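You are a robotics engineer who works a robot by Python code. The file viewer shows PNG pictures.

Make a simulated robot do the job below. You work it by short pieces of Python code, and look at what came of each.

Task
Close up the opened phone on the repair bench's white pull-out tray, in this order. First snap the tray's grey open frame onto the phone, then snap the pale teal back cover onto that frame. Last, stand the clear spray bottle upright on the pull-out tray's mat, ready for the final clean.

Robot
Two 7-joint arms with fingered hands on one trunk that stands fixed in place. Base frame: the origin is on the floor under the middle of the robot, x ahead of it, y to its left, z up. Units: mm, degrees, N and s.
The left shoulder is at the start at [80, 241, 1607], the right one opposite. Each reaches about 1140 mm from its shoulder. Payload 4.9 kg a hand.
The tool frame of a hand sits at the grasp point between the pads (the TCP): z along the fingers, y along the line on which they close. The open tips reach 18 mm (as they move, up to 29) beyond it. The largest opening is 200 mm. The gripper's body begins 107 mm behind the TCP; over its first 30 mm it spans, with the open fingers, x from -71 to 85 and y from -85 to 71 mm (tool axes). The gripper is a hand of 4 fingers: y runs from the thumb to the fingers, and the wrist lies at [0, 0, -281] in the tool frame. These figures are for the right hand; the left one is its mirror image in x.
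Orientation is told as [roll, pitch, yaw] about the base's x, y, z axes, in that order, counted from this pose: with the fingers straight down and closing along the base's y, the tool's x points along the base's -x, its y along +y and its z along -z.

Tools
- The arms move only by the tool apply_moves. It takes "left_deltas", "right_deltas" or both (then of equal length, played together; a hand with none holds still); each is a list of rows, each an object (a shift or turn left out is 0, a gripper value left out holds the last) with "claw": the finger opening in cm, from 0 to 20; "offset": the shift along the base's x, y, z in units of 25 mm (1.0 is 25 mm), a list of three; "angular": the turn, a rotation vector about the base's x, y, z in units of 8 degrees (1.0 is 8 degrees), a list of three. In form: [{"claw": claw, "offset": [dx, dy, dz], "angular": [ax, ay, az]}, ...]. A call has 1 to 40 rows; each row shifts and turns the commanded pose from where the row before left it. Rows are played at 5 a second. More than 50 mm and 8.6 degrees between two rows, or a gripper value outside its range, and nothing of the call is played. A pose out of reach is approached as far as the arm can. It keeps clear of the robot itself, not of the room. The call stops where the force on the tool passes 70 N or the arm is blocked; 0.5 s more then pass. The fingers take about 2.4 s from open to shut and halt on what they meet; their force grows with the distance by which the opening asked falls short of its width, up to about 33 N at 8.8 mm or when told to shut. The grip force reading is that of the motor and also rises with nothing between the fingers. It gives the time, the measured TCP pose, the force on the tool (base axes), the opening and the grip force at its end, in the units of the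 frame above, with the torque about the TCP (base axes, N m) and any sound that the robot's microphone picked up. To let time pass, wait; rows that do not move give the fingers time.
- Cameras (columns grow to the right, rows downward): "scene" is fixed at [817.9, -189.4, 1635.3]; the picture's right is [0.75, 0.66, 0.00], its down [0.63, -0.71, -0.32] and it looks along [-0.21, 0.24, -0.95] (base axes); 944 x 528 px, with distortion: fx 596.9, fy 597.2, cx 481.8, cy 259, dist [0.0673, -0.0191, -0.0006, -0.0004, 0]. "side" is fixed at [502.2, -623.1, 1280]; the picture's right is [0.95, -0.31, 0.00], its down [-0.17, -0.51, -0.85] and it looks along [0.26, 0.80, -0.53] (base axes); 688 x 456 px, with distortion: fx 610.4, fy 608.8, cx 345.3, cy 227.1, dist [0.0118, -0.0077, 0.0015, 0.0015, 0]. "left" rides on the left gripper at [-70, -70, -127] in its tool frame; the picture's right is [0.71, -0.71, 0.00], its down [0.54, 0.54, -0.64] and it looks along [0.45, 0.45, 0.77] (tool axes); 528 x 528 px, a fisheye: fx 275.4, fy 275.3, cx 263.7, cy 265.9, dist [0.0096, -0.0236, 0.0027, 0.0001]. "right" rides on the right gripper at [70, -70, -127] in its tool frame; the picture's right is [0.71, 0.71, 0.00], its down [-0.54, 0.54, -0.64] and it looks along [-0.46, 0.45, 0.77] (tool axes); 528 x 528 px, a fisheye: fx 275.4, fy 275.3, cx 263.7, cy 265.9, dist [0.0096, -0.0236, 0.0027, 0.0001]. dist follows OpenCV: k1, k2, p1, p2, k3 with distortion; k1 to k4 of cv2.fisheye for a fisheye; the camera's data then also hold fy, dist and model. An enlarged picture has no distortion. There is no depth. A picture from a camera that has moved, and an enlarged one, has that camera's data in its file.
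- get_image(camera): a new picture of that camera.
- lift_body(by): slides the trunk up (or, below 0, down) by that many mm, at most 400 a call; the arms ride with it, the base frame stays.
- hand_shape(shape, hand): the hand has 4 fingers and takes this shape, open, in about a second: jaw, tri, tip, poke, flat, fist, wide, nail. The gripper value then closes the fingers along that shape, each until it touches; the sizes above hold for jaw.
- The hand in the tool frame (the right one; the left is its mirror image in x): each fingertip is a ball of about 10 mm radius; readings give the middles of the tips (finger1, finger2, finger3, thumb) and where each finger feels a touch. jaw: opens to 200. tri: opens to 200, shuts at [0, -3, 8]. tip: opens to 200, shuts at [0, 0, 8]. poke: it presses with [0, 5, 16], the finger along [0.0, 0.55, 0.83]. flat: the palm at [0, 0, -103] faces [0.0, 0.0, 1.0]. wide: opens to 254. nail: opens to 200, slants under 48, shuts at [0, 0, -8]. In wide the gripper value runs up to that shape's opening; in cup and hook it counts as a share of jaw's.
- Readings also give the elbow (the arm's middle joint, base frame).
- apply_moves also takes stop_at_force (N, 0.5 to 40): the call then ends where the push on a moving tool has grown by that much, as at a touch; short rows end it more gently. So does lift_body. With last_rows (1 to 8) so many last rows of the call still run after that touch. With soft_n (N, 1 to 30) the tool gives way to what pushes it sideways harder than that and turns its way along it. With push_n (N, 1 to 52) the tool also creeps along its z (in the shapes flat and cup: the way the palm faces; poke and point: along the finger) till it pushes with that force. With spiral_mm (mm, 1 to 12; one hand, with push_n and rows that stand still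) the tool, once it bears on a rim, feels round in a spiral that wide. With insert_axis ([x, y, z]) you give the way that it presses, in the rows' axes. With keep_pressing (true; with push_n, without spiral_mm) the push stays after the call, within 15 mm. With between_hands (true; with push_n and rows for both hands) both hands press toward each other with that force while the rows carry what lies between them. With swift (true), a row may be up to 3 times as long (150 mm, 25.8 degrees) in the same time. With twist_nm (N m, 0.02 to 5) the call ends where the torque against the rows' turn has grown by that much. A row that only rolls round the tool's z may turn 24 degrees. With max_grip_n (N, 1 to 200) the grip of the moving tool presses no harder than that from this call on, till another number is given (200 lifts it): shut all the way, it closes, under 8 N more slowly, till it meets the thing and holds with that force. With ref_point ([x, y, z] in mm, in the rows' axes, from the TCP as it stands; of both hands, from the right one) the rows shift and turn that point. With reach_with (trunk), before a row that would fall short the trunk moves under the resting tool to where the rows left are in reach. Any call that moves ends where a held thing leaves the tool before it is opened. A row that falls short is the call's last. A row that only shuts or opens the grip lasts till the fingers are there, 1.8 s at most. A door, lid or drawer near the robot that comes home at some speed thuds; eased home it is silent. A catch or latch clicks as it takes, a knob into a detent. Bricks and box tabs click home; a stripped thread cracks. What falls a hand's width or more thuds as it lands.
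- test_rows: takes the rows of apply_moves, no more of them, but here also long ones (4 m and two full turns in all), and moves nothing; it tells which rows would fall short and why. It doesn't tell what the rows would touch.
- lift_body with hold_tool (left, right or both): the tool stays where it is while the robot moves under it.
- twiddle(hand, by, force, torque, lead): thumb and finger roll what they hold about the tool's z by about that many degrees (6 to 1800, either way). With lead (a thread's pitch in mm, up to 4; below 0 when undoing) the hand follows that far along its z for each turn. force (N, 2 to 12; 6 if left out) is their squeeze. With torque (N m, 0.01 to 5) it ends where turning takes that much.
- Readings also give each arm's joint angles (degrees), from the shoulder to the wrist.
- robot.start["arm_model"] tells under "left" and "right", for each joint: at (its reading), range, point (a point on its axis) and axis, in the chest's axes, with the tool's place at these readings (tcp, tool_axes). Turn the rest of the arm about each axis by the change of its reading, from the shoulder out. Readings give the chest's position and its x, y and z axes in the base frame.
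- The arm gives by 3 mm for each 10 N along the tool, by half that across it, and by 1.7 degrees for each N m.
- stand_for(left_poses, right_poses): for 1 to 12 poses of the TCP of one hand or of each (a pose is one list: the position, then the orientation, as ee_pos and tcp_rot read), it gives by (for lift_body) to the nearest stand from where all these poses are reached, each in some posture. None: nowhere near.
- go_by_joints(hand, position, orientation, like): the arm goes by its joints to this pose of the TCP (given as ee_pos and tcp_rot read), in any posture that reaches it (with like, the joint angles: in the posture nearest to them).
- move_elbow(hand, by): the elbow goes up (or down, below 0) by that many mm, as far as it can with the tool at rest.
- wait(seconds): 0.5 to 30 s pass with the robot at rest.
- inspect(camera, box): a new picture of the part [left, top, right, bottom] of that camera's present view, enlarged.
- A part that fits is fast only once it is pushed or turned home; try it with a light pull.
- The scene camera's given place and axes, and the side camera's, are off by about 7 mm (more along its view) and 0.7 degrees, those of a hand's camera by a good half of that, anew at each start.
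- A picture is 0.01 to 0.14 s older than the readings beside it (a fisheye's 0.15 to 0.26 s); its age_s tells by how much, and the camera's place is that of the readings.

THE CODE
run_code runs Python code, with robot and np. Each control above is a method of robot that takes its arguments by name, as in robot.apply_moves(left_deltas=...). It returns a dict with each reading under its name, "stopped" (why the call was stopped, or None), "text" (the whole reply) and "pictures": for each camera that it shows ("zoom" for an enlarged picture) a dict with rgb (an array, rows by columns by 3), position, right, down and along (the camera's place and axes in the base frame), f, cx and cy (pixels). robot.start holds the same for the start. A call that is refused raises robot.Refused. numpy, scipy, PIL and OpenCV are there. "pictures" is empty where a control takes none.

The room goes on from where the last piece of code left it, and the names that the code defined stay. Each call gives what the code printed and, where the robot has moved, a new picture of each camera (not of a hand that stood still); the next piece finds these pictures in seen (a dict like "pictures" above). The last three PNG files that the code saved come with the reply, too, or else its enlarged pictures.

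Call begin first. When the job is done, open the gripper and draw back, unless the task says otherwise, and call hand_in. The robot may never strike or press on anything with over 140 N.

Request:
begin()

```text
The code runs in /workdir/runs/start0.
t: 0.0
left_ee_pos: [545.6, 217.4, 978.8]
left_tcp_rot: [-0.1, 0.0, 0.0]
left_ft_force: [-0.5, -0.1, 0.1]
left_moment: [0.02, -0.01, 0.01]
left_gripper_width: 199.8
left_finger_force: 0.0
left_shape: jaw
left_fingertips: [[-109.8, 0.2, 8.5], [0.2, 109.8, 8.3], [109.4, 0.3, 8.1], [0.1, -109.9, 7.7]]
left_joint angles: [-2.2, 2.5, -0.8, 107.2, 0.0, -109.5, 93.0]
left_elbow: [140.0, 236.6, 1160.8]
right_ee_pos: [539.6, -231.7, 1019.1]
right_tcp_rot: [0.0, 0.1, 0.0]
right_ft_force: [0.3, 0.1, -0.3]
right_moment: [0.01, 0.0, 0.01]
right_gripper_width: 199.9
right_finger_force: 0.1
right_shape: jaw
right_fingertips: [[109.1, 0.9, 7.9], [0.0, 109.1, 7.6], [-108.6, 0.1, 8.0], [0.5, -109.5, 7.5]]
right_joint angles: [-4.9, 3.0, 3.9, 112.3, -0.2, -115.2, -89.1]
right_elbow: [144.3, -240.0, 1163.6]
trunk travel left (down, up): [-625.0, 215.0]
chest position: [5.4, -0.5, 1607.6]
chest axes: [[1.0, -0.0002, -0.003], [0.0002, 1.0, 0.0001], [0.003, -0.0001, 1.0]]
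at 0 s; pictures: scene, right, left, side
```

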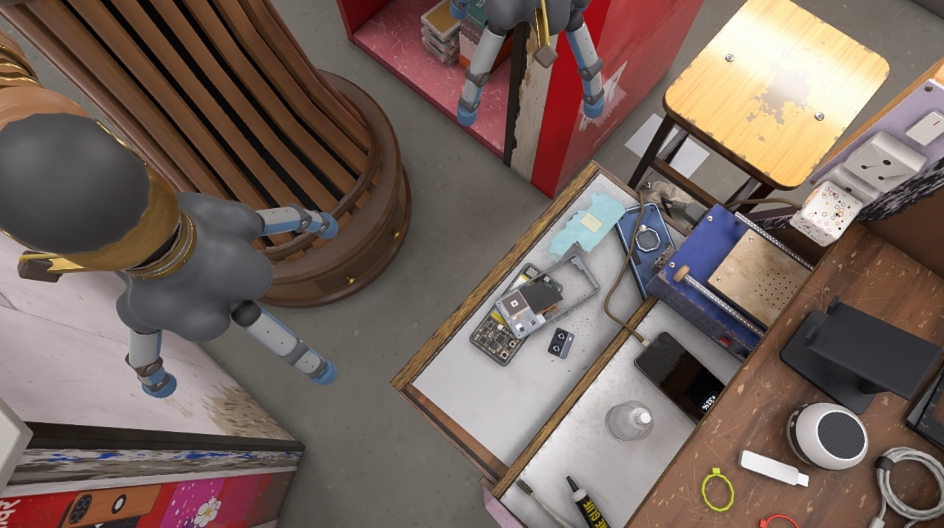

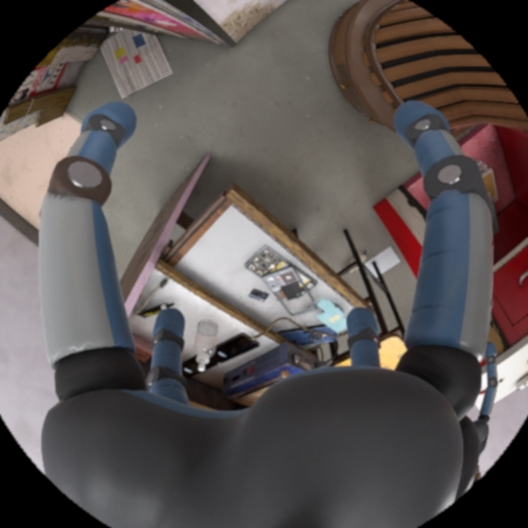

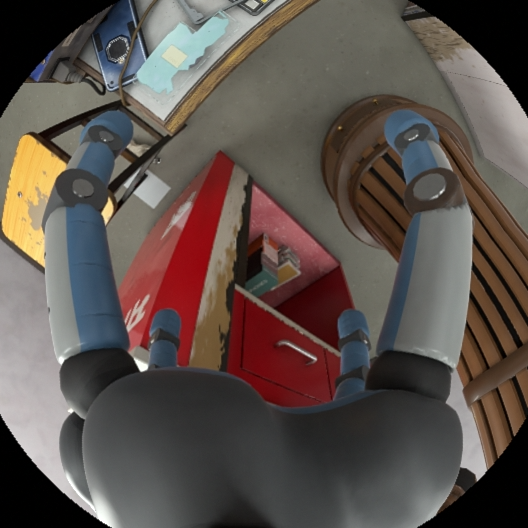

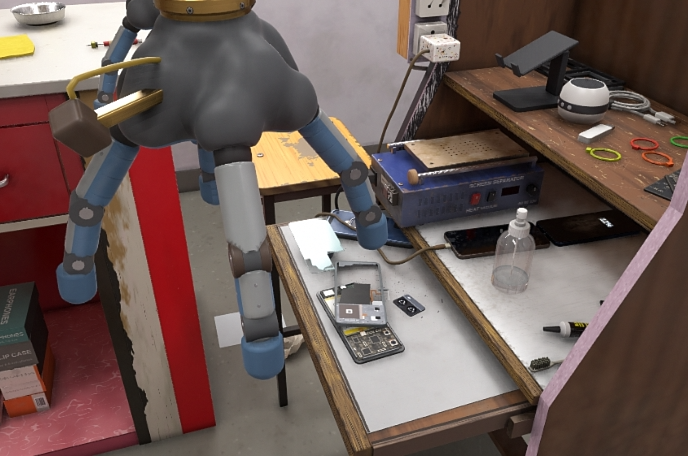

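```python
import pprint
print(robot.start.keys())
for k,v in robot.start['pictures'].items():
    print(k,{a:b for a,b in v.items() if a!='rgb'})
r1=robot.inspect(camera='scene',box=[450,170,670,390])
r2=robot.inspect(camera='side',box=[270,200,450,380])
print(r1['text']); print({a:b for a,b in r1['pictures']['zoom'].items() if a!='rgb'}, r1['pictures']['zoom']['rgb'].shape)
pprint.pprint(robot.start['arm_model'])
```

```text
dict_keys(['stopped', 'text', 't', 'left_ee_pos', 'left_tcp_rot', 'left_ft_force', 'left_moment', 'left_gripper_width', 'left_finger_force', 'left_shape', 'left_fingertips', 'left_joint angles', 'left_elbow', 'right_ee_pos', 'right_tcp_rot', 'right_ft_force', 'right_moment', 'right_gripper_width', 'right_finger_force', 'right_shape', 'right_fingertips', 'right_joint angles', 'right_elbow', 'trunk travel left (down, up)', 'chest position', 'chest axes', 'pictures', 'arm_model'])
scene {'position': array([ 817.9, -189.4, 1635.3]), 'right': array([0.7485, 0.6632, 0.    ]), 'down': array([ 0.6293, -0.7102, -0.3155]), 'along': array([-0.2092,  0.2361, -0.9489]), 'f': 596.9, 'cx': 481.8, 'cy': 259.0, 'fy': 597.2, 'dist': array([ 0.0673, -0.0191, -0.0006, -0.0004,  0.    ]), 'model': 'radial', 'age_s': 0.088}
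right {'position': array([ 469.1, -301.7, 1146.7]), 'right': array([-0.7063,  0.7079,  0.0021]), 'down': array([0.5433, 0.5403, 0.6427]), 'along': array([ 0.4538,  0.455 , -0.7662]), 'f': 275.4, 'cx': 263.7, 'cy': 265.9, 'fy': 275.3, 'dist': array([ 0.0096, -0.0236,  0.0027,  0.0001]), 'model': 'fisheye', 'age_s': 0.246}
left {'position': array([ 617.3,  146.2, 1107. ]), 'right': array([-7.073e-01, -7.070e-01,  7.000e-04]), 'down': array([-0.541 ,  0.5419,  0.6432]), 'along': array([-0.4551,  0.4545, -0.7657]), 'f': 275.4, 'cx': 263.7, 'cy': 265.9, 'fy': 275.3, 'dist': array([ 0.0096, -0.0236,  0.0027,  0.0001]), 'model': 'fisheye', 'age_s': 0.189}
side {'position': array([ 502.2, -623.1, 1280. ]), 'right': array([ 0.9499, -0.3125,  0.    ]), 'down': array([-0.1662, -0.5052, -0.8468]), 'along': array([ 0.2647,  0.8044, -0.5319]), 'f': 610.4, 'cx': 345.3, 'cy': 227.1, 'fy': 608.8, 'dist': array([ 0.0118, -0.0077,  0.0015,  0.0015,  0.    ]), 'model': 'radial', 'age_s': 0.093}
2.38 times; it has an f, cx and cy of its own
{'position': array([ 817.9, -189.4, 1635.3]), 'right': array([0.7485, 0.6632, 0.    ]), 'down': array([ 0.6293, -0.7102, -0.3155]), 'along': array([-0.2092,  0.2361, -0.9489]), 'f': 1423.1, 'cx': 286.7, 'cy': 211.6, 'age_s': 0.088} (523, 944, 3)
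{'left': {'at': [-2.22, 2.45, -0.79, 107.2, 0.03, -109.54, 93.0],
          'axis': [[-0.003, 0.0001, 1.0],
                   [-0.0387, -0.9993, -0.0001],
                   [-0.0457, 0.0017, 0.999],
                   [-0.0524, -0.9986, -0.0007],
                   [-0.9395, 0.0495, -0.3391],
                   [-0.0526, -0.9986, -0.0002],
                   [-0.0049, 0.0, 1.0]],
          'point': [[74.9, 241.0, 110.7],
                    [75.3, 241.0, 0.4],
                    [81.4, 240.8, -133.7],
                    [137.0, 238.1, -444.5],
                    [275.1, 230.8, -438.6],
                    [538.8, 216.9, -343.5],
                    [539.2, 216.9, -413.5]],
          'range': [[-107.0, 107.0],
                    [-66.0, 124.0],
                    [-147.0, 147.0],
                    [2.0, 147.0],
                    [-164.0, 164.0],
                    [-115.0, 115.0],
                    [-172.0, 172.0]],
          'slides': [False, False, False, False, False, False, False],
          'tcp': [540.2, 216.9, -624.2],
          'tool_axes': [[-1.0, 0.0003, -0.0049],
                        [0.0003, 1.0, 0.0],
                        [0.0049, 0.0, -1.0]]},
 'right': {'at': [-4.92, 3.03, 3.95, 112.26, -0.23, -115.17, -89.11],
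           'axis': [[0.003, -0.0001, -1.0],
                    [0.0858, -0.9963, 0.0003],
                    [0.0556, 0.0045, -0.9984],
                    [0.0171, -0.9998, -0.0035],
                    [0.9029, 0.0139, 0.4297],
                    [0.0154, -0.9999, 0.0002],
                    [0.0048, -0.0001, -1.0]],
           'point': [[74.9, -240.8, 110.7],
                     [75.3, -240.8, 0.4],
                     [82.7, -240.2, -133.6],
                     [141.4, -238.1, -443.8],
                     [278.5, -235.9, -424.4],
                     [531.9, -232.0, -303.8],
                     [532.3, -232.0, -373.8]],
           'range': [[-107.0, 107.0],
                     [-66.0, 124.0],
                     [-147.0, 147.0],
                     [2.0, 147.0],
                     [-164.0, 164.0],
                     [-115.0, 115.0],
                     [-172.0, 172.0]],
           'slides': [False, False, False, False, False, False, False],
           'tcp': [533.3, -232.0, -584.5],
           'tool_axes': [[-1.0, 0.0002, -0.0048],
                         [0.0002, 1.0, -0.0001],
                         [0.0048, -0.0001, -1.0]]}}
at 0 s; pictures: 002_zoom.png, 003_zoom.png
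```

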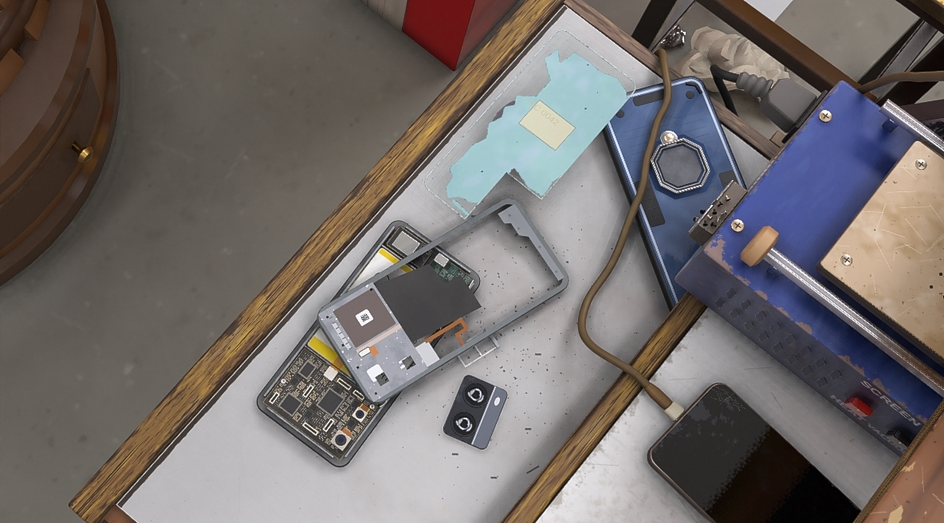

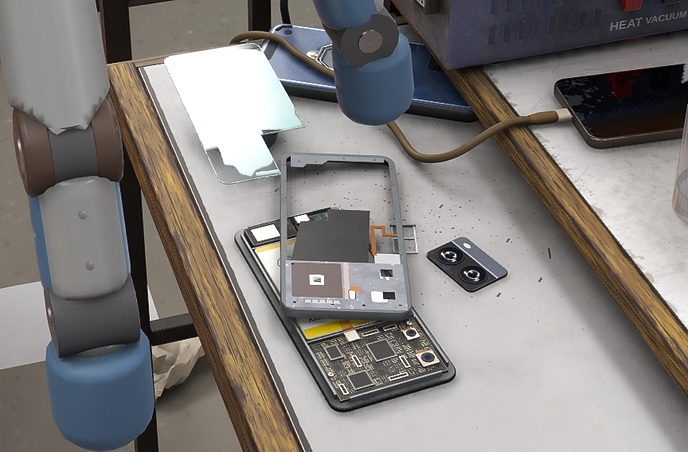

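```python
import cv2, os
from PIL import Image
from scipy.spatial.transform import Rotation as Rot
def cam_R(p): return np.array([p['right'],p['down'],p['along']],float)
def ray(p,uv):
    uv=np.array(uv,float).reshape(-1,1,2)
    K=np.array([[p['f'],0,p['cx']],[0,p.get('fy',p['f']),p['cy']],[0,0,1]])
    m=p.get('model')
    if m=='fisheye': n=cv2.fisheye.undistortPoints(uv,K,np.array(p['dist'],float))
    elif m=='radial': n=cv2.undistortPoints(uv,K,np.array(p['dist'],float))
    else: n=cv2.undistortPoints(uv,K,None)
    n=n.reshape(-1,2); d=np.c_[n,np.ones(len(n))]@cam_R(p)
    return d/np.linalg.norm(d,axis=1,keepdims=True)
def proj(p,X):
    X=np.array(X,float).reshape(-1,3)
    c=(X-np.array(p['position']))@cam_R(p).T
    K=np.array([[p['f'],0,p['cx']],[0,p.get('fy',p['f']),p['cy']],[0,0,1]])
    m=p.get('model')
    if m=='fisheye':
        r=np.hypot(c[:,0],c[:,1]); th=np.arctan2(r,c[:,2]); k=p['dist']
        td=th*(1+k[0]*th**2+k[1]*th**4+k[2]*th**6+k[3]*th**8)
        s=td/np.maximum(r,1e-9)
        return np.c_[K[0,0]*c[:,0]*s+K[0,2],K[1,1]*c[:,1]*s+K[1,2]]
    x=c[:,0]/c[:,2]; y=c[:,1]/c[:,2]
    if m=='radial':
        k1,k2,p1,p2,k3=p['dist']; r2=x*x+y*y; s=1+k1*r2+k2*r2*r2+k3*r2**3
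        x,y=x*s+2*p1*x*y+p2*(r2+2*x*x), y*s+p1*(r2+2*y*y)+2*p2*x*y
    return np.c_[K[0,0]*x+K[0,2],K[1,1]*y+K[1,2]]
def onz(p,uv,z):
    d=ray(p,uv); o=np.array(p['position'])
    return o+d*((z-o[2])/d[:,2])[:,None]
def tri(obs):
    A=np.zeros((3,3));b=np.zeros(3);L=[]
    for p,uv in obs:
        d=ray(p,uv)[0];o=np.array(p['position']);M=np.eye(3)-np.outer(d,d);A+=M;b+=M@o;L.append((M,o))
    X=np.linalg.solve(A,b)
    return X,[float(np.linalg.norm(M@(X-o))) for M,o in L]
def save(name,a):
    Image.fromarray(np.ascontiguousarray(a).astype(np.uint8)).save(name)
def zoom(cam,box): return robot.inspect(camera=cam,box=[int(b) for b in box])['pictures']['zoom']
np.set_printoptions(precision=2,suppress=True,linewidth=160)
Z1=r1['pictures']['zoom'];Z2=r2['pictures']['zoom']
za=zoom('scene',[460,270,600,370])
zb=zoom('scene',[520,170,660,270])
zc=zoom('side',[305,255,425,365])
```

```text
at 0 s; pictures: 004_zoom.png, 005_zoom.png, 006_zoom.png
```

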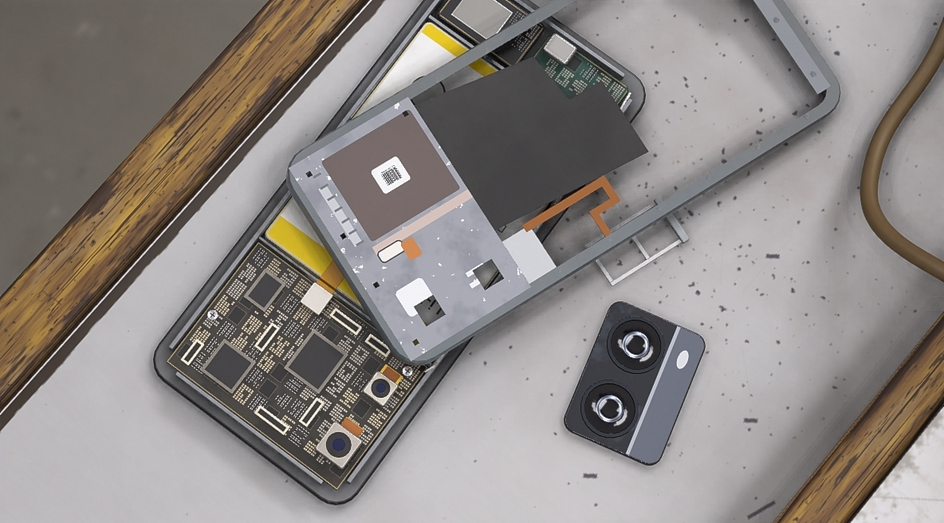

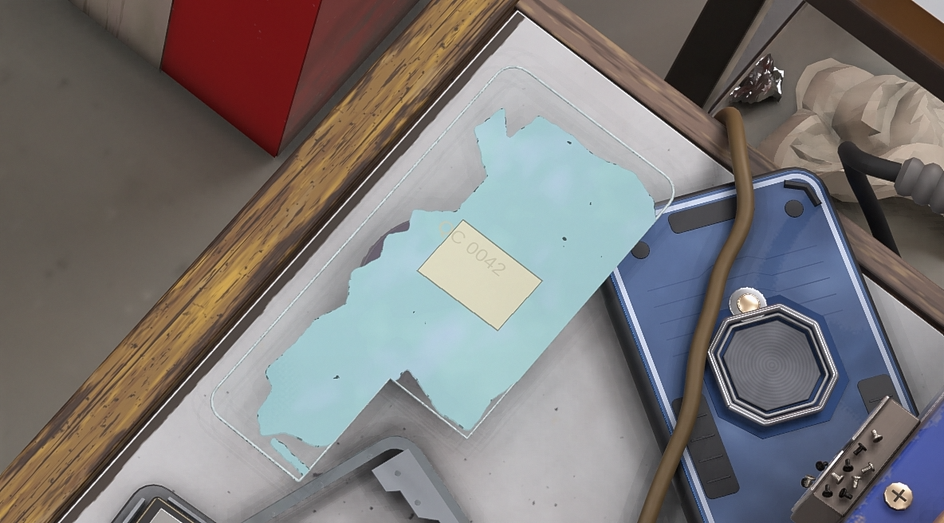

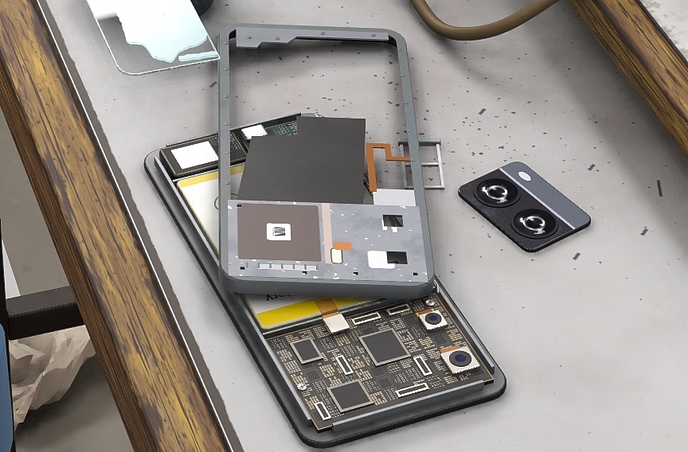

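```python
pts={'biglens':((339,445),(460,358)),'smalllens':((381,387),(433,318)),'QR':((391,175),(279,232)),'mod1':((637,347),(496,193)),'mod2':((609,409),(535,223)),'screw':((212,315),(302,386)),
'graph corner':((648,153),(366,119)),'simtray':((613,285),(444,188))}
for k,(a,b) in pts.items():
    X,e=tri([(za,a),(zc,b)]); print(k,X,np.round(e,1))
zd=zoom('side',[275,205,365,285])
ze=zoom('side',[460,190,570,310])
zf=zoom('scene',[570,370,690,470])
```

```text
biglens [749.9  -56.94 712.4 ] [6.5 6.5]
smalllens [748.32 -35.86 712.41] [6.9 6.9]
QR [710.04  13.26 720.81] [7.3 7.3]
mod1 [797.19  25.27 706.17] [6.7 6.7]
mod2 [803.07   4.81 706.99] [7.1 7.1]
screw [696.39 -52.64 712.15] [6.7 6.7]
graph corner [763.19  71.2  714.8 ] [7.5 7.5]
simtray [780.34  35.   705.51] [7.3 7.3]
at 0 s; pictures: 007_zoom.png, 008_zoom.png, 009_zoom.png
```

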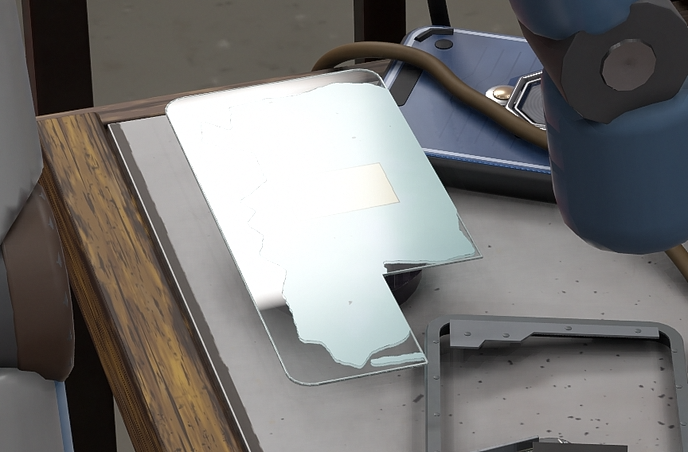

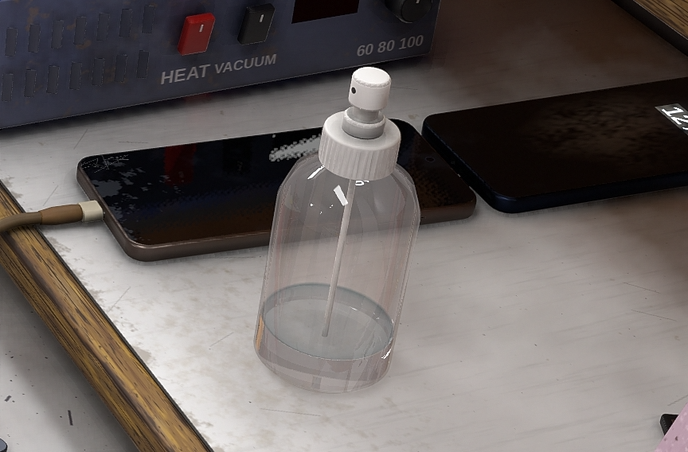

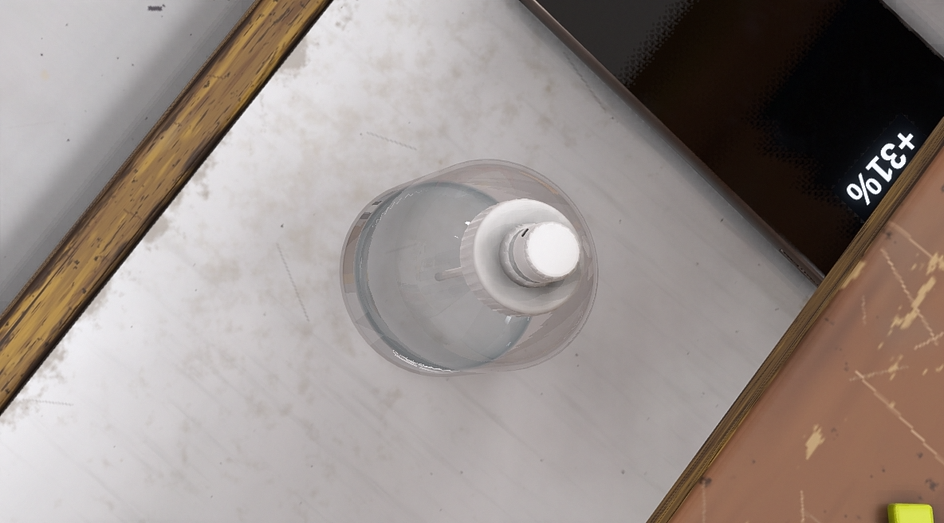

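```python
S=robot.start['pictures'];sc=S['scene'];sd=S['side']
for k,(a,b) in {'shelf corner':((855,222),(444,75)),'tray far corner':((593,161),(266,226)),'mat near corner':((412,384),(369,432)),'yellow ring':((717,491),(603,154)),
 'bottle top':((639,417),(521,211)),'sep knob':((682,273),(412,177)),'plug':((645,343),(449,245)),'sep corner':((646,290),(398,226)),'sep top far':((718,205),(373,155)),'glue tip':((568,477),(544,329)),'brush':((523,486),(540,364)),'bench edge':((495,493),(535,400)),
 'socket':((826,212),(440,42))}.items():
    X,e=tri([(sc,a),(sd,b)]); print(k,X,np.round(e,1))
for k,(a,b) in {'cover notch inner':((392,381),(385,276)),'cover notch a':((467,437),(482,257)),'cover notch b':((300,481),(427,364)),'label':((498,330),(399,202)),'label2':((543,281),(380,163))}.items():
    X,e=tri([(zb,a),(zd,b)]); print(k,X,np.round(e,1))
print(tri([(zf,(552,249)),(ze,(372,78))]))
print(tri([(sd,(535,440)),(S['right'],(130,310))]))
print(robot.test_rows(right_deltas=[{'offset':[7,9,-6]}])['text'])
```

```text
shelf corner [982.33 315.6  941.62] [9. 9.]
tray far corner [647.64 295.93 709.21] [9.1 9.1]
mat near corner [ 670.94 -182.15  706.22] [4.9 4.9]
yellow ring [1029.41  -49.83  945.35] [5.5 5.5]
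bottle top [936.52 -27.6  866.43] [7.2 7.2]
sep knob [870.77 178.03 827.57] [7.9 7.9]
plug [898.98  89.09 746.44] [9. 9.]
sep corner [846.81 158.32 749.32] [3.5 3.5]
sep top far [850.31 304.56 813.36] [9. 9.]
glue tip [ 927.33 -131.41  749.05] [6. 6.]
brush [ 888.59 -181.72  746.48] [6.2 6.2]
bench edge [ 865.75 -214.    725.59] [5.2 5.2]
socket [ 935.33  248.05 1020.18] [8.8 8.8]
cover notch inner [718.7  151.63 727.8 ] [8.1 8.1]
cover notch a [747.51 152.42 727.68] [8.4 8.4]
cover notch b [717.72 108.01 727.32] [7.9 7.9]
label [733.06 186.02 728.5 ] [8.4 8.4]
label2 [733.66 207.97 728.62] [8.6 8.6]
(array([943.1 , -22.  , 862.49]), [6.970096585582005, 6.970096585582059])
(array([ 805.68, -278.61,  853.42]), [63.14361808787441, 63.14361808787442])
every row is in reach
right fingertips at the last pose, as now bent (base frame): [[604.0, -7.0, 862.0], [713.0, 102.0, 862.0], [822.0, -7.0, 862.0], [713.0, -117.0, 862.0]]
at 0 s; pictures: scene, side
```

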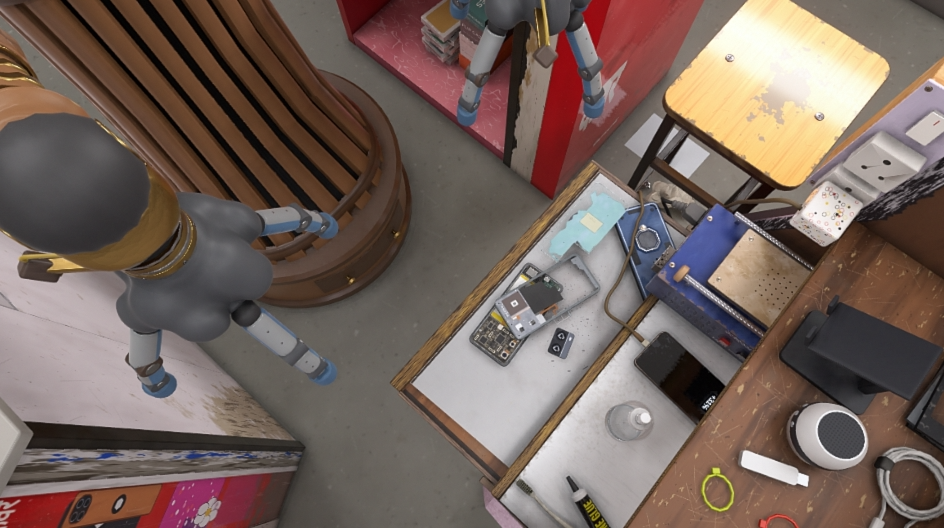

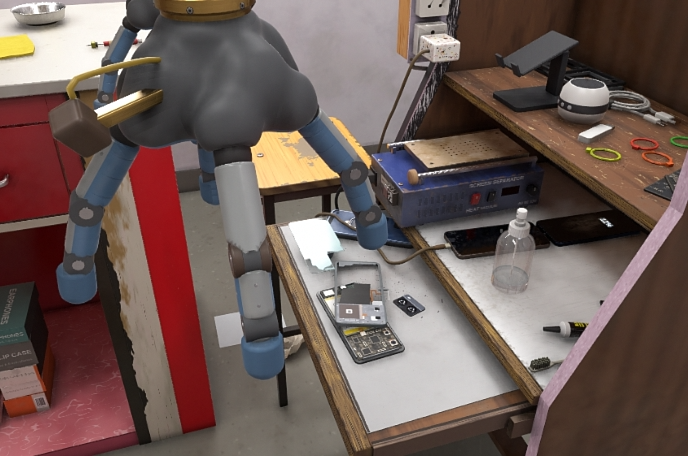

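```python
R0=np.diag([-1.,1,-1])
def Rof(rpy): return Rot.from_euler('xyz',rpy,degrees=True).as_matrix()@R0
def rpyof(R): return Rot.from_matrix(R@R0.T).as_euler('xyz',degrees=True)
last=dict(robot.start)
def upd(r):
    last.update({k:v for k,v in r.items() if k!='pictures'}); return r
def pose(h): return np.array(last[h+'_ee_pos'],float),Rof(last[h+'_tcp_rot'])
def brief(r,h):
    print('t',r.get('t'),'stop',r['stopped'],'pos',r[h+'_ee_pos'],'rot',r[h+'_tcp_rot'],'F',r[h+'_ft_force'],'M',r[h+'_moment'],'w',r[h+'_gripper_width'],'gf',r[h+'_finger_force'])
    for l in r['text'].split('\n'):
        key=l.split(':')[0]
        if key in('t','trunk travel left (down, up)','chest position','chest axes'): continue
        if any(key==hh+'_'+s for hh in('left','right') for s in('ee_pos','tcp_rot','ft_force','moment','gripper_width','finger_force','shape','fingertips','joint angles','elbow')): continue
        print('   |',l)
def mkrows(p0,Ra,p1,Rb,step=25,astep=6,claw=None,n=None):
    d=np.array(p1,float)-p0; rv=Rot.from_matrix(Rb@Ra.T).as_rotvec(degrees=True)
    if n is None: n=int(max(1,np.ceil(np.linalg.norm(d)/step),np.ceil(np.linalg.norm(rv)/astep)))
    rows=[{'offset':(d/n/25).tolist(),'angular':(rv/n/8).tolist()} for i in range(n)]
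    if claw is not None:
        for r in rows: r['claw']=claw/10
    return rows
def goto(h,p=None,rpy=None,R=None,step=25,astep=6,claw=None,hold=0,quiet=False,**kw):
    p0,Ra=pose(h)
    p=p0 if p is None else np.array(p,float)
    Rb=R if R is not None else (Ra if rpy is None else Rof(rpy))
    rows=mkrows(p0,Ra,p,Rb,step,astep,claw)+[{'offset':[0,0,0]}]*hold
    while rows:
        r=upd(robot.apply_moves(**{h+'_deltas':rows[:40]},**kw)); rows=rows[40:]
        if r['stopped']: break
    if not quiet: brief(r,h)
    return r
def move(h,d,step=25,**kw):
    n=int(max(1,np.ceil(np.linalg.norm(d)/step)))
    hold=kw.pop('hold',0);quiet=kw.pop('quiet',False)
    r=upd(robot.apply_moves(**{h+'_deltas':[{'offset':(np.array(d,float)/n/25).tolist()}]*n+[{'offset':[0,0,0]}]*hold},**kw))
    if not quiet: brief(r,h)
    return r
def claw(h,w,n=1,**kw):
    r=upd(robot.apply_moves(**{h+'_deltas':[{'claw':w/10}]*n},**kw)); brief(r,h); return r
r=move('left',[-20,120,70])
r=goto('right',[680,-100,1000],[0,0,0])
r=goto('right',[715,0,860],[0,0,0])
print(r['text'])
```

```text
t 6.8 stop None pos [527.4, 336.9, 1049.6] rot [-0.1, 0.0, -0.1] F [-0.3, -0.1, 0.5] M [-0.03, 0.03, 0.0] w 199.8 gf 0.1
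   | left joints allow a turn about the tool's z of: [220.0, -170.0]
t 9.5 stop None pos [678.6, -100.7, 1002.6] rot [0.0, 0.1, 0.0] F [0.6, -0.9, 0.7] M [0.0, 0.01, 0.0] w 199.9 gf 0.0
   | right joints allow a turn about the tool's z of: [240.0, -100.0]
t 11.7 stop None pos [715.4, 0.6, 858.7] rot [-0.1, 0.1, 0.0] F [-0.3, -0.5, 0.5] M [-0.03, -0.01, 0.0] w 199.9 gf 0.0
   | right joints allow a turn about the tool's z of: [160.0, -110.0]
t: 11.7
left_ee_pos: [527.5, 337.4, 1049.3]
left_tcp_rot: [-0.1, 0.0, 0.0]
left_ft_force: [0.0, 0.1, -0.5]
left_moment: [0.02, 0.0, 0.0]
left_gripper_width: 199.8
left_finger_force: 0.0
left_shape: jaw
left_fingertips: [[-109.8, 0.2, 8.5], [0.2, 109.8, 8.3], [109.4, 0.3, 8.1], [0.1, -109.9, 7.7]]
left_joint angles: [-58.5, 40.5, 98.6, 115.7, -41.3, -103.9, 35.2]
left_elbow: [261.4, 18.8, 1261.8]
right_ee_pos: [715.4, 0.6, 858.7]
right_tcp_rot: [-0.1, 0.1, 0.0]
right_ft_force: [-0.3, -0.5, 0.5]
right_moment: [-0.03, -0.01, 0.0]
right_gripper_width: 199.9
right_finger_force: 0.0
right_shape: jaw
right_fingertips: [[109.1, 0.9, 7.9], [0.0, 109.1, 7.6], [-108.6, 0.1, 8.0], [0.5, -109.5, 7.5]]
right_joint angles: [-19.4, 32.7, -3.3, 47.5, 1.7, -80.1, -68.0]
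right_elbow: [338.5, -144.7, 1251.9]
right joints allow a turn about the tool's z of: [160.0, -110.0]
trunk travel left (down, up): [-625.0, 215.0]
chest position: [6.8, 1.2, 1607.5]
chest axes: [[1.0, 0.0, -0.0041], [0.0, 1.0, -0.0002], [0.0041, 0.0002, 1.0]]
at 12 s; pictures: scene, right, left, side
```

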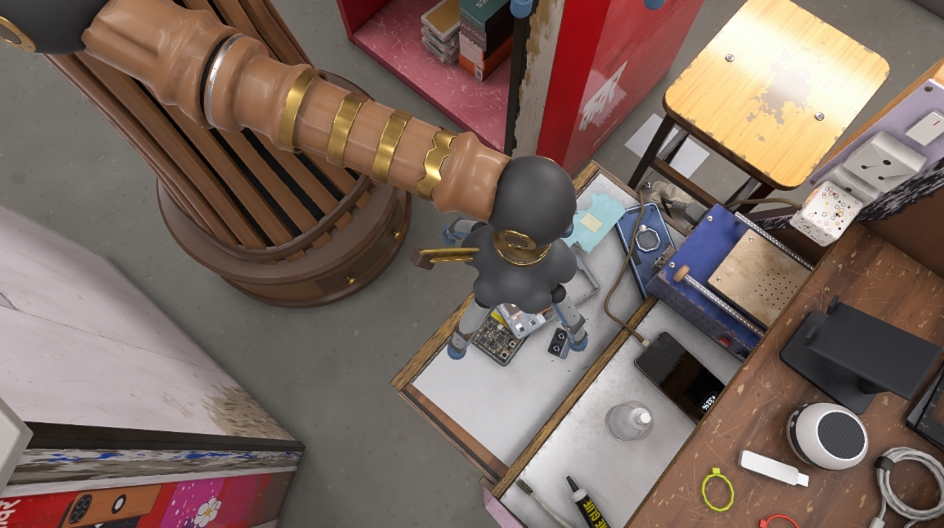

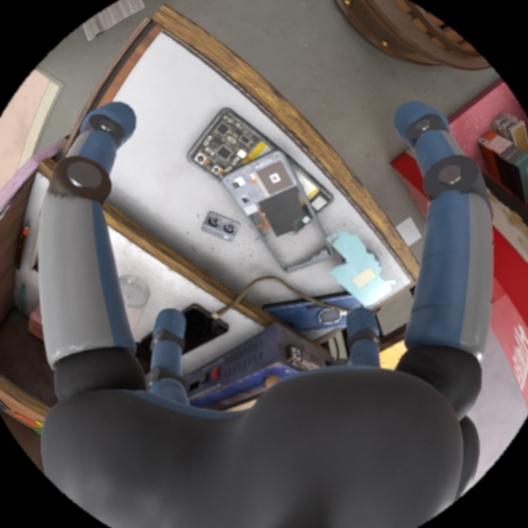

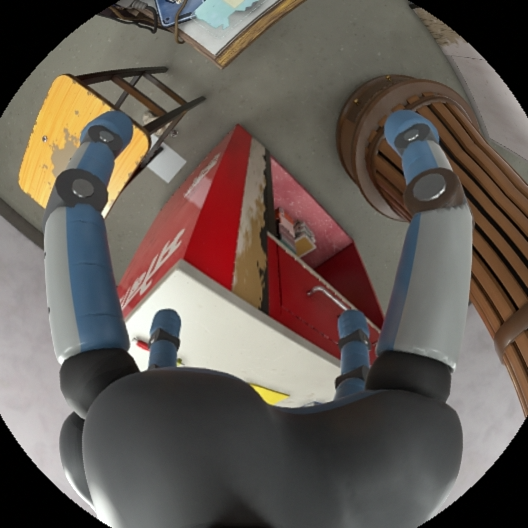

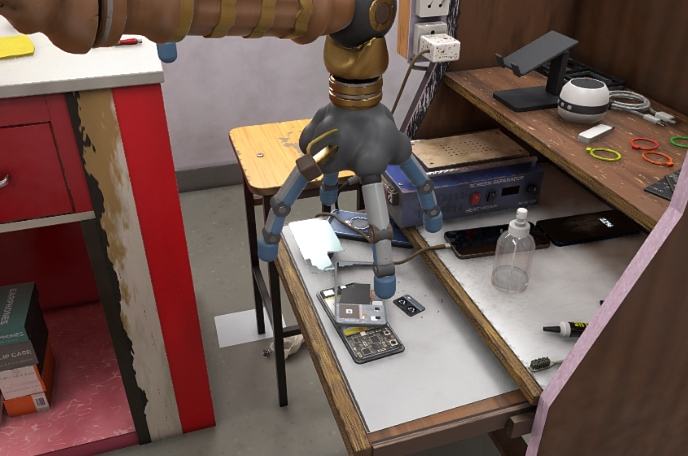

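```python
V=[]
def snap(h,box,tag=''):
    z=zoom(h,box); z['hand']=h; z['tag']=tag
    if h in('left','right'): z['tp'],z['tR']=pose(h)
    V.append(z); return z
z=snap('right',[180,95,350,280],'a');print({a:b for a,b in z.items() if a!='rgb'},z['rgb'].shape)
z=snap('right',[290,200,410,320],'a');print({a:b for a,b in z.items() if a!='rgb'},z['rgb'].shape)
z=snap('right',[185,100,285,200],'a');print({a:b for a,b in z.items() if a!='rgb'},z['rgb'].shape)
print({a:b for a,b in seen['right'].items() if a!='rgb'})
```

```text
{'position': array([645.8, -66.9, 985.7]), 'right': array([-0.71,  0.71,  0.  ]), 'down': array([0.54, 0.54, 0.64]), 'along': array([ 0.45,  0.45, -0.77]), 'f': 660.9, 'cx': 259.7, 'cy': 492.7, 'age_s': 0.217, 'hand': 'right', 'tag': 'a', 'tp': array([715.4,   0.6, 858.7]), 'tR': array([[-1., -0., -0.],
       [-0.,  1., -0.],
       [ 0., -0., -1.]])} (528, 528, 3)
{'position': array([645.8, -66.9, 985.7]), 'right': array([-0.71,  0.71,  0.  ]), 'down': array([0.54, 0.54, 0.64]), 'along': array([ 0.45,  0.45, -0.77]), 'f': 1046.9, 'cx': -100.6, 'cy': 289.8, 'age_s': 0.217, 'hand': 'right', 'tag': 'a', 'tp': array([715.4,   0.6, 858.7]), 'tR': array([[-1., -0., -0.],
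       [-0.,  1., -0.],
       [ 0., -0., -1.]])} (528, 528, 3)
{'position': array([645.8, -66.9, 985.7]), 'right': array([-0.71,  0.71,  0.  ]), 'down': array([0.54, 0.54, 0.64]), 'along': array([ 0.45,  0.45, -0.77]), 'f': 1129.8, 'cx': 404.5, 'cy': 803.8, 'age_s': 0.217, 'hand': 'right', 'tag': 'a', 'tp': array([715.4,   0.6, 858.7]), 'tR': array([[-1., -0., -0.],
       [-0.,  1., -0.],
       [ 0., -0., -1.]])} (528, 528, 3)
{'position': array([645.8, -66.9, 985.7]), 'right': array([-0.71,  0.71,  0.  ]), 'down': array([0.54, 0.54, 0.64]), 'along': array([ 0.45,  0.45, -0.77]), 'f': 275.4, 'cx': 263.7, 'cy': 265.9, 'fy': 275.3, 'dist': array([ 0.01, -0.02,  0.  ,  0.  ]), 'model': 'fisheye', 'age_s': 0.217}
at 12 s; pictures: 016_zoom.png, 017_zoom.png, 018_zoom.png
```

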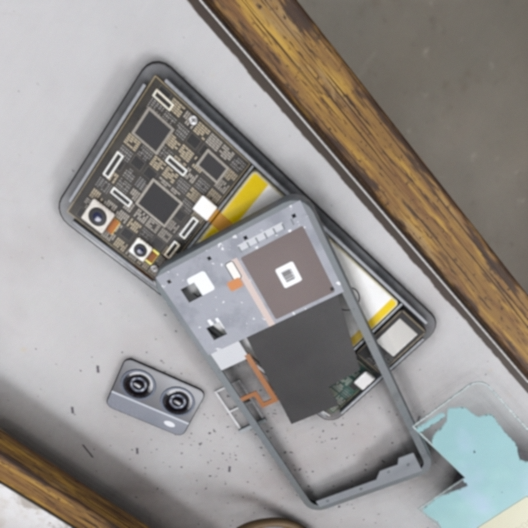

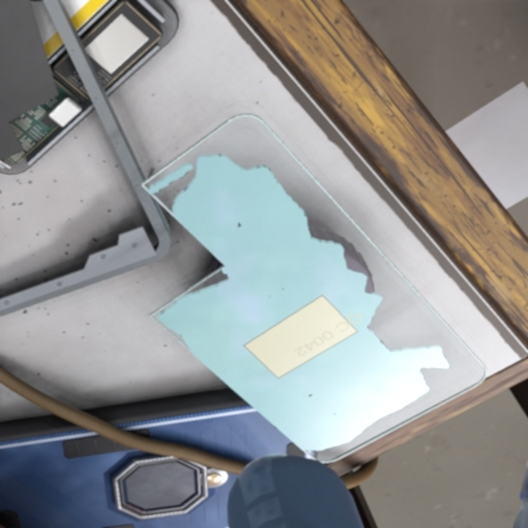

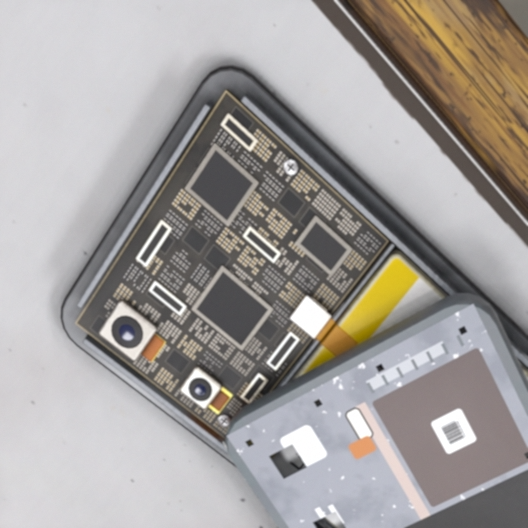

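```python
def boxfor(p,X,size=None,margin=1.1):
    uv=proj(p,X); c=(uv.min(0)+uv.max(0))/2; s=size or (uv.max(0)-uv.min(0)).max()*margin
    H,W=p['rgb'].shape[:2]
    c=np.clip(c,[s/2,s/2],[W-s/2,H-s/2])
    return [c[0]-s/2,c[1]-s/2,c[0]+s/2,c[1]+s/2]
def curcam(h):
    return robot.get_image(camera=h)['pictures'][h]
def look(h,centers,tag,size=100):
    p=curcam(h); out=[]
    for c in centers:
        out.append(snap(h,boxfor(p,[c],size),tag))
    return out
def relcam(z):
    return z['tR'].T@(z['position']-z['tp']), Rot.from_matrix(z['tR'].T@cam_R(z).T).as_euler('xyz',degrees=True)
CEN=[[722,-40,712],[735,30,715],[770,90,712],[712,185,727]]
look('right',CEN,'a')
for tag,p,rpy in [('b',[715,60,830],[0,0,-45]),('c',[700,60,830],[0,0,-90]),('d',[700,0,820],[0,0,0]),('e',[690,20,830],[0,0,45]),('f',[670,20,830],[0,0,90])]:
    goto('right',p,rpy); upd(robot.wait(seconds=0.5))
    zs=look('right',CEN,tag); print(relcam(zs[0]),last['right_joint angles'])
def sheet(zs,name,cols=4,sc=1.0):
    ims=[cv2.resize(z['rgb'] if isinstance(z,dict) else z,None,fx=sc,fy=sc,interpolation=cv2.INTER_AREA) for z in zs]
    H=max(i.shape[0] for i in ims);W=max(i.shape[1] for i in ims)
    rows=(len(ims)+cols-1)//cols
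    o=np.zeros((rows*H,cols*W,3),np.uint8)
    for k,i in enumerate(ims): o[k//cols*H:k//cols*H+i.shape[0],k%cols*W:k%cols*W+i.shape[1]]=i
    save(name,o)
sheet(V[3:],'sheet.png',4,0.5)
```

```text
t 14.4 stop None pos [715.3, 60.1, 830.4] rot [0.1, -0.1, -45.2] F [-0.1, 0.4, -0.2] M [0.01, 0.0, 0.0] w 199.9 gf 0.1
   | right joints allow a turn about the tool's z of: [200.0, -160.0]
(array([  71.16,  -70.61, -128.32]), array([-40.06,  -0.06,  44.99])) [-26.4, 41.2, 2.9, 28.2, -2.3, -69.0, -19.9]
t 17.7 stop None pos [699.6, 60.1, 829.0] rot [-0.2, -0.2, -89.8] F [-0.9, -0.4, -0.1] M [-0.04, -0.01, 0.0] w 199.9 gf 0.1
   | right joints allow a turn about the tool's z of: [10.0, -200.0]
(array([  70.8,  -70. , -127.4]), array([-40.  ,   0.08,  45.  ])) [-29.3, 37.4, 9.0, 35.3, -5.9, -72.4, 23.7]
t 21.7 stop None pos [700.3, -0.8, 821.4] rot [0.5, 0.2, 0.1] F [0.1, -0.7, -0.4] M [-0.03, 0.02, -0.01] w 199.9 gf 0.1
   | right joints allow a turn about the tool's z of: [180.0, -110.0]
(array([  68.7 ,  -69.15, -128.05]), array([-40.05,   0.16,  45.  ])) [-18.7, 31.9, -5.5, 43.4, 3.4, -75.0, -67.3]
t 24.1 stop None pos [691.5, 20.2, 831.5] rot [0.1, 0.0, 45.4] F [0.1, 0.8, 0.0] M [0.02, 0.02, 0.02] w 199.9 gf 0.2
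   | right joints allow a turn about the tool's z of: [200.0, -70.0]
(array([  70.  ,  -69.73, -125.9 ]), array([-40.11,   0.17,  45.06])) [-17.6, 31.3, -11.8, 46.4, 6.3, -77.1, -109.0]
t 27.3 stop None pos [670.1, 19.3, 830.5] rot [0.1, 0.0, 89.9] F [0.7, -0.1, -1.0] M [-0.02, 0.0, 0.03] w 199.9 gf 0.2
   | right joints allow a turn about the tool's z of: [250.0, -20.0]
(array([  68.28,  -68.7 , -126.52]), array([-40.06,  -0.06,  44.88])) [-13.2, 28.4, -20.4, 52.1, 9.7, -78.9, -150.5]
at 28 s; pictures: scene, right, side, sheet.png
```

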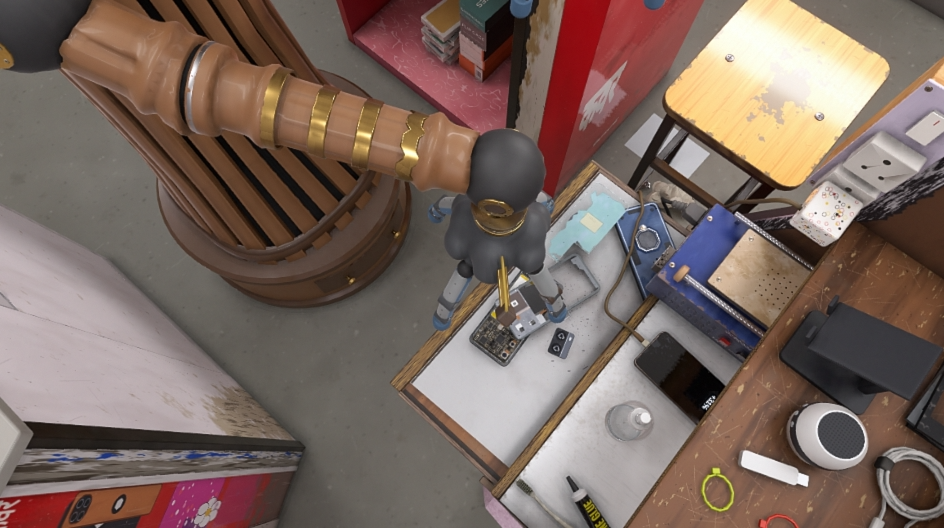

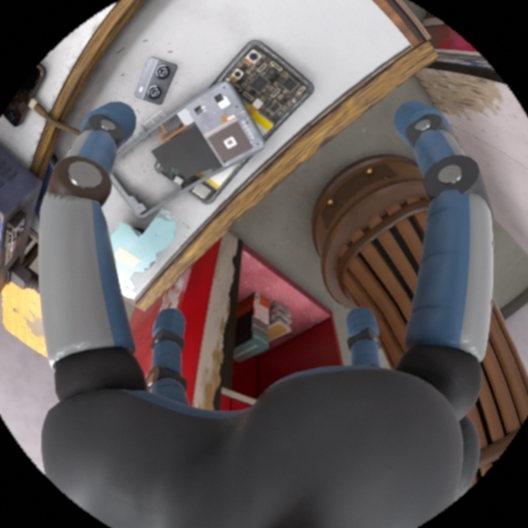

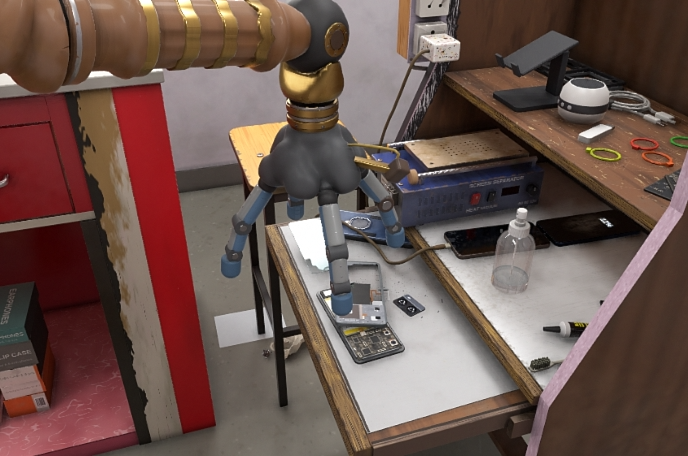

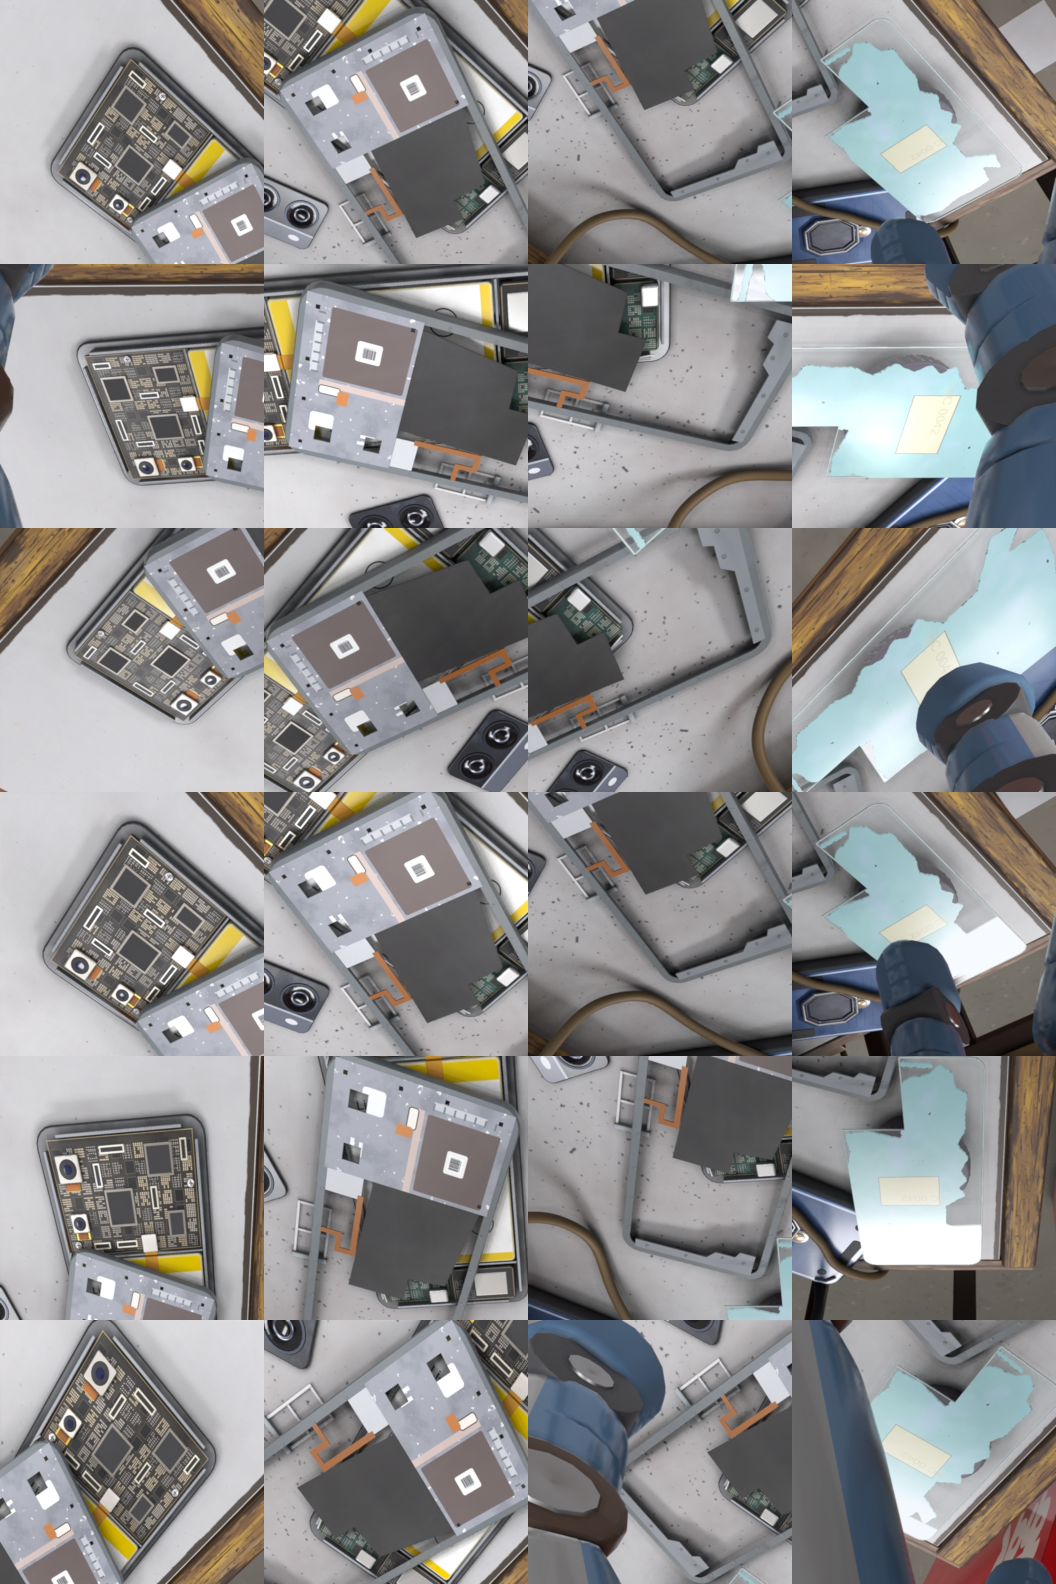

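```python
from scipy.optimize import least_squares
from scipy.sparse import lil_matrix
def ortho(p,z,x0=640,x1=860,y0=-110,y1=290,s=0.2):
    # picture: right = -y, down = -x (as seen from above with x up)
    ys=np.arange(y1,y0,-s); xs=np.arange(x1,x0,-s)
    YY,XX=np.meshgrid(ys,xs)
    P=np.stack([XX,YY,np.full_like(XX,z)],-1)
    uv=proj(p,P.reshape(-1,3)).reshape(*XX.shape,2).astype(np.float32)
    im=cv2.remap(p['rgb'],uv[...,0],uv[...,1],cv2.INTER_CUBIC)
    H,W=p['rgb'].shape[:2]
    m=(uv[...,0]>3)&(uv[...,0]<W-4)&(uv[...,1]>3)&(uv[...,1]<H-4)
    return im,m,P
sift=cv2.SIFT_create(contrastThreshold=0.02)
for z_,t in [(za,'scene'),(zb,'scene'),(zc,'side'),(zd,'side')]:
    z_['tag']=t; z_['hand']=t
IM=V[1:]+[za,zb,zc,zd]
def feats(p,z=713,s=0.2,**k):
    im,m,P=ortho(p,z,s=s,**k)
    g=cv2.cvtColor(im,cv2.COLOR_RGB2GRAY)
    kp,de=sift.detectAndCompute(g,cv2.erode(m.astype(np.uint8)*255,np.ones((15,15),np.uint8)))
    if de is None: return None
    q=np.array([k_.pt for k_ in kp])-0.25
    X=np.c_[P[0,0,0]-q[:,1]*s,P[0,0,1]-q[:,0]*s,np.full(len(q),z)]
    return dict(X=X,uv=proj(p,X),de=de,ang=np.array([k_.angle for k_ in kp]),size=np.array([k_.size for k_ in kp]))
F=[feats(p) for p in IM]
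bf=cv2.BFMatcher()
M=[]
for i in range(len(IM)):
    for j in range(i+1,len(IM)):
        if IM[i]['tag']==IM[j]['tag'] or F[i] is None or F[j] is None: continue
        ms=bf.knnMatch(F[i]['de'],F[j]['de'],k=2)
        for a,b in ms:
            if a.distance<0.65*b.distance:
                u,v=a.queryIdx,a.trainIdx
                if np.linalg.norm(F[i]['X'][u]-F[j]['X'][v])<30 and abs((F[i]['ang'][u]-F[j]['ang'][v]+180)%360-180)<15 and F[i]['size'][u]<20:
                    M.append((i,j,F[i]['uv'][u],F[j]['uv'][v]))
print(len(M))
from collections import Counter
print(Counter((IM[i]['tag'],IM[j]['tag']) for i,j,_,_ in M))
```

```text
26034
Counter({('a', 'd'): 3289, ('a', 'e'): 2801, ('a', 'f'): 2408, ('a', 'b'): 1868, ('a', 'c'): 1664, ('b', 'c'): 1614, ('e', 'f'): 1575, ('d', 'e'): 1466, ('d', 'f'): 1243, ('b', 'd'): 939, ('c', 'd'): 814, ('b', 'e'): 779, ('b', 'f'): 723, ('c', 'e'): 665, ('c', 'f'): 648, ('a', 'side'): 436, ('a', 'scene'): 426, ('f', 'scene'): 397, ('scene', 'side'): 298, ('e', 'scene'): 279, ('e', 'side'): 269, ('d', 'side'): 251, ('f', 'side'): 234, ('d', 'scene'): 225, ('b', 'side'): 195, ('b', 'scene'): 191, ('c', 'side'): 172, ('c', 'scene'): 165})
at 28 s; pictures: none, as the robot has not moved
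```

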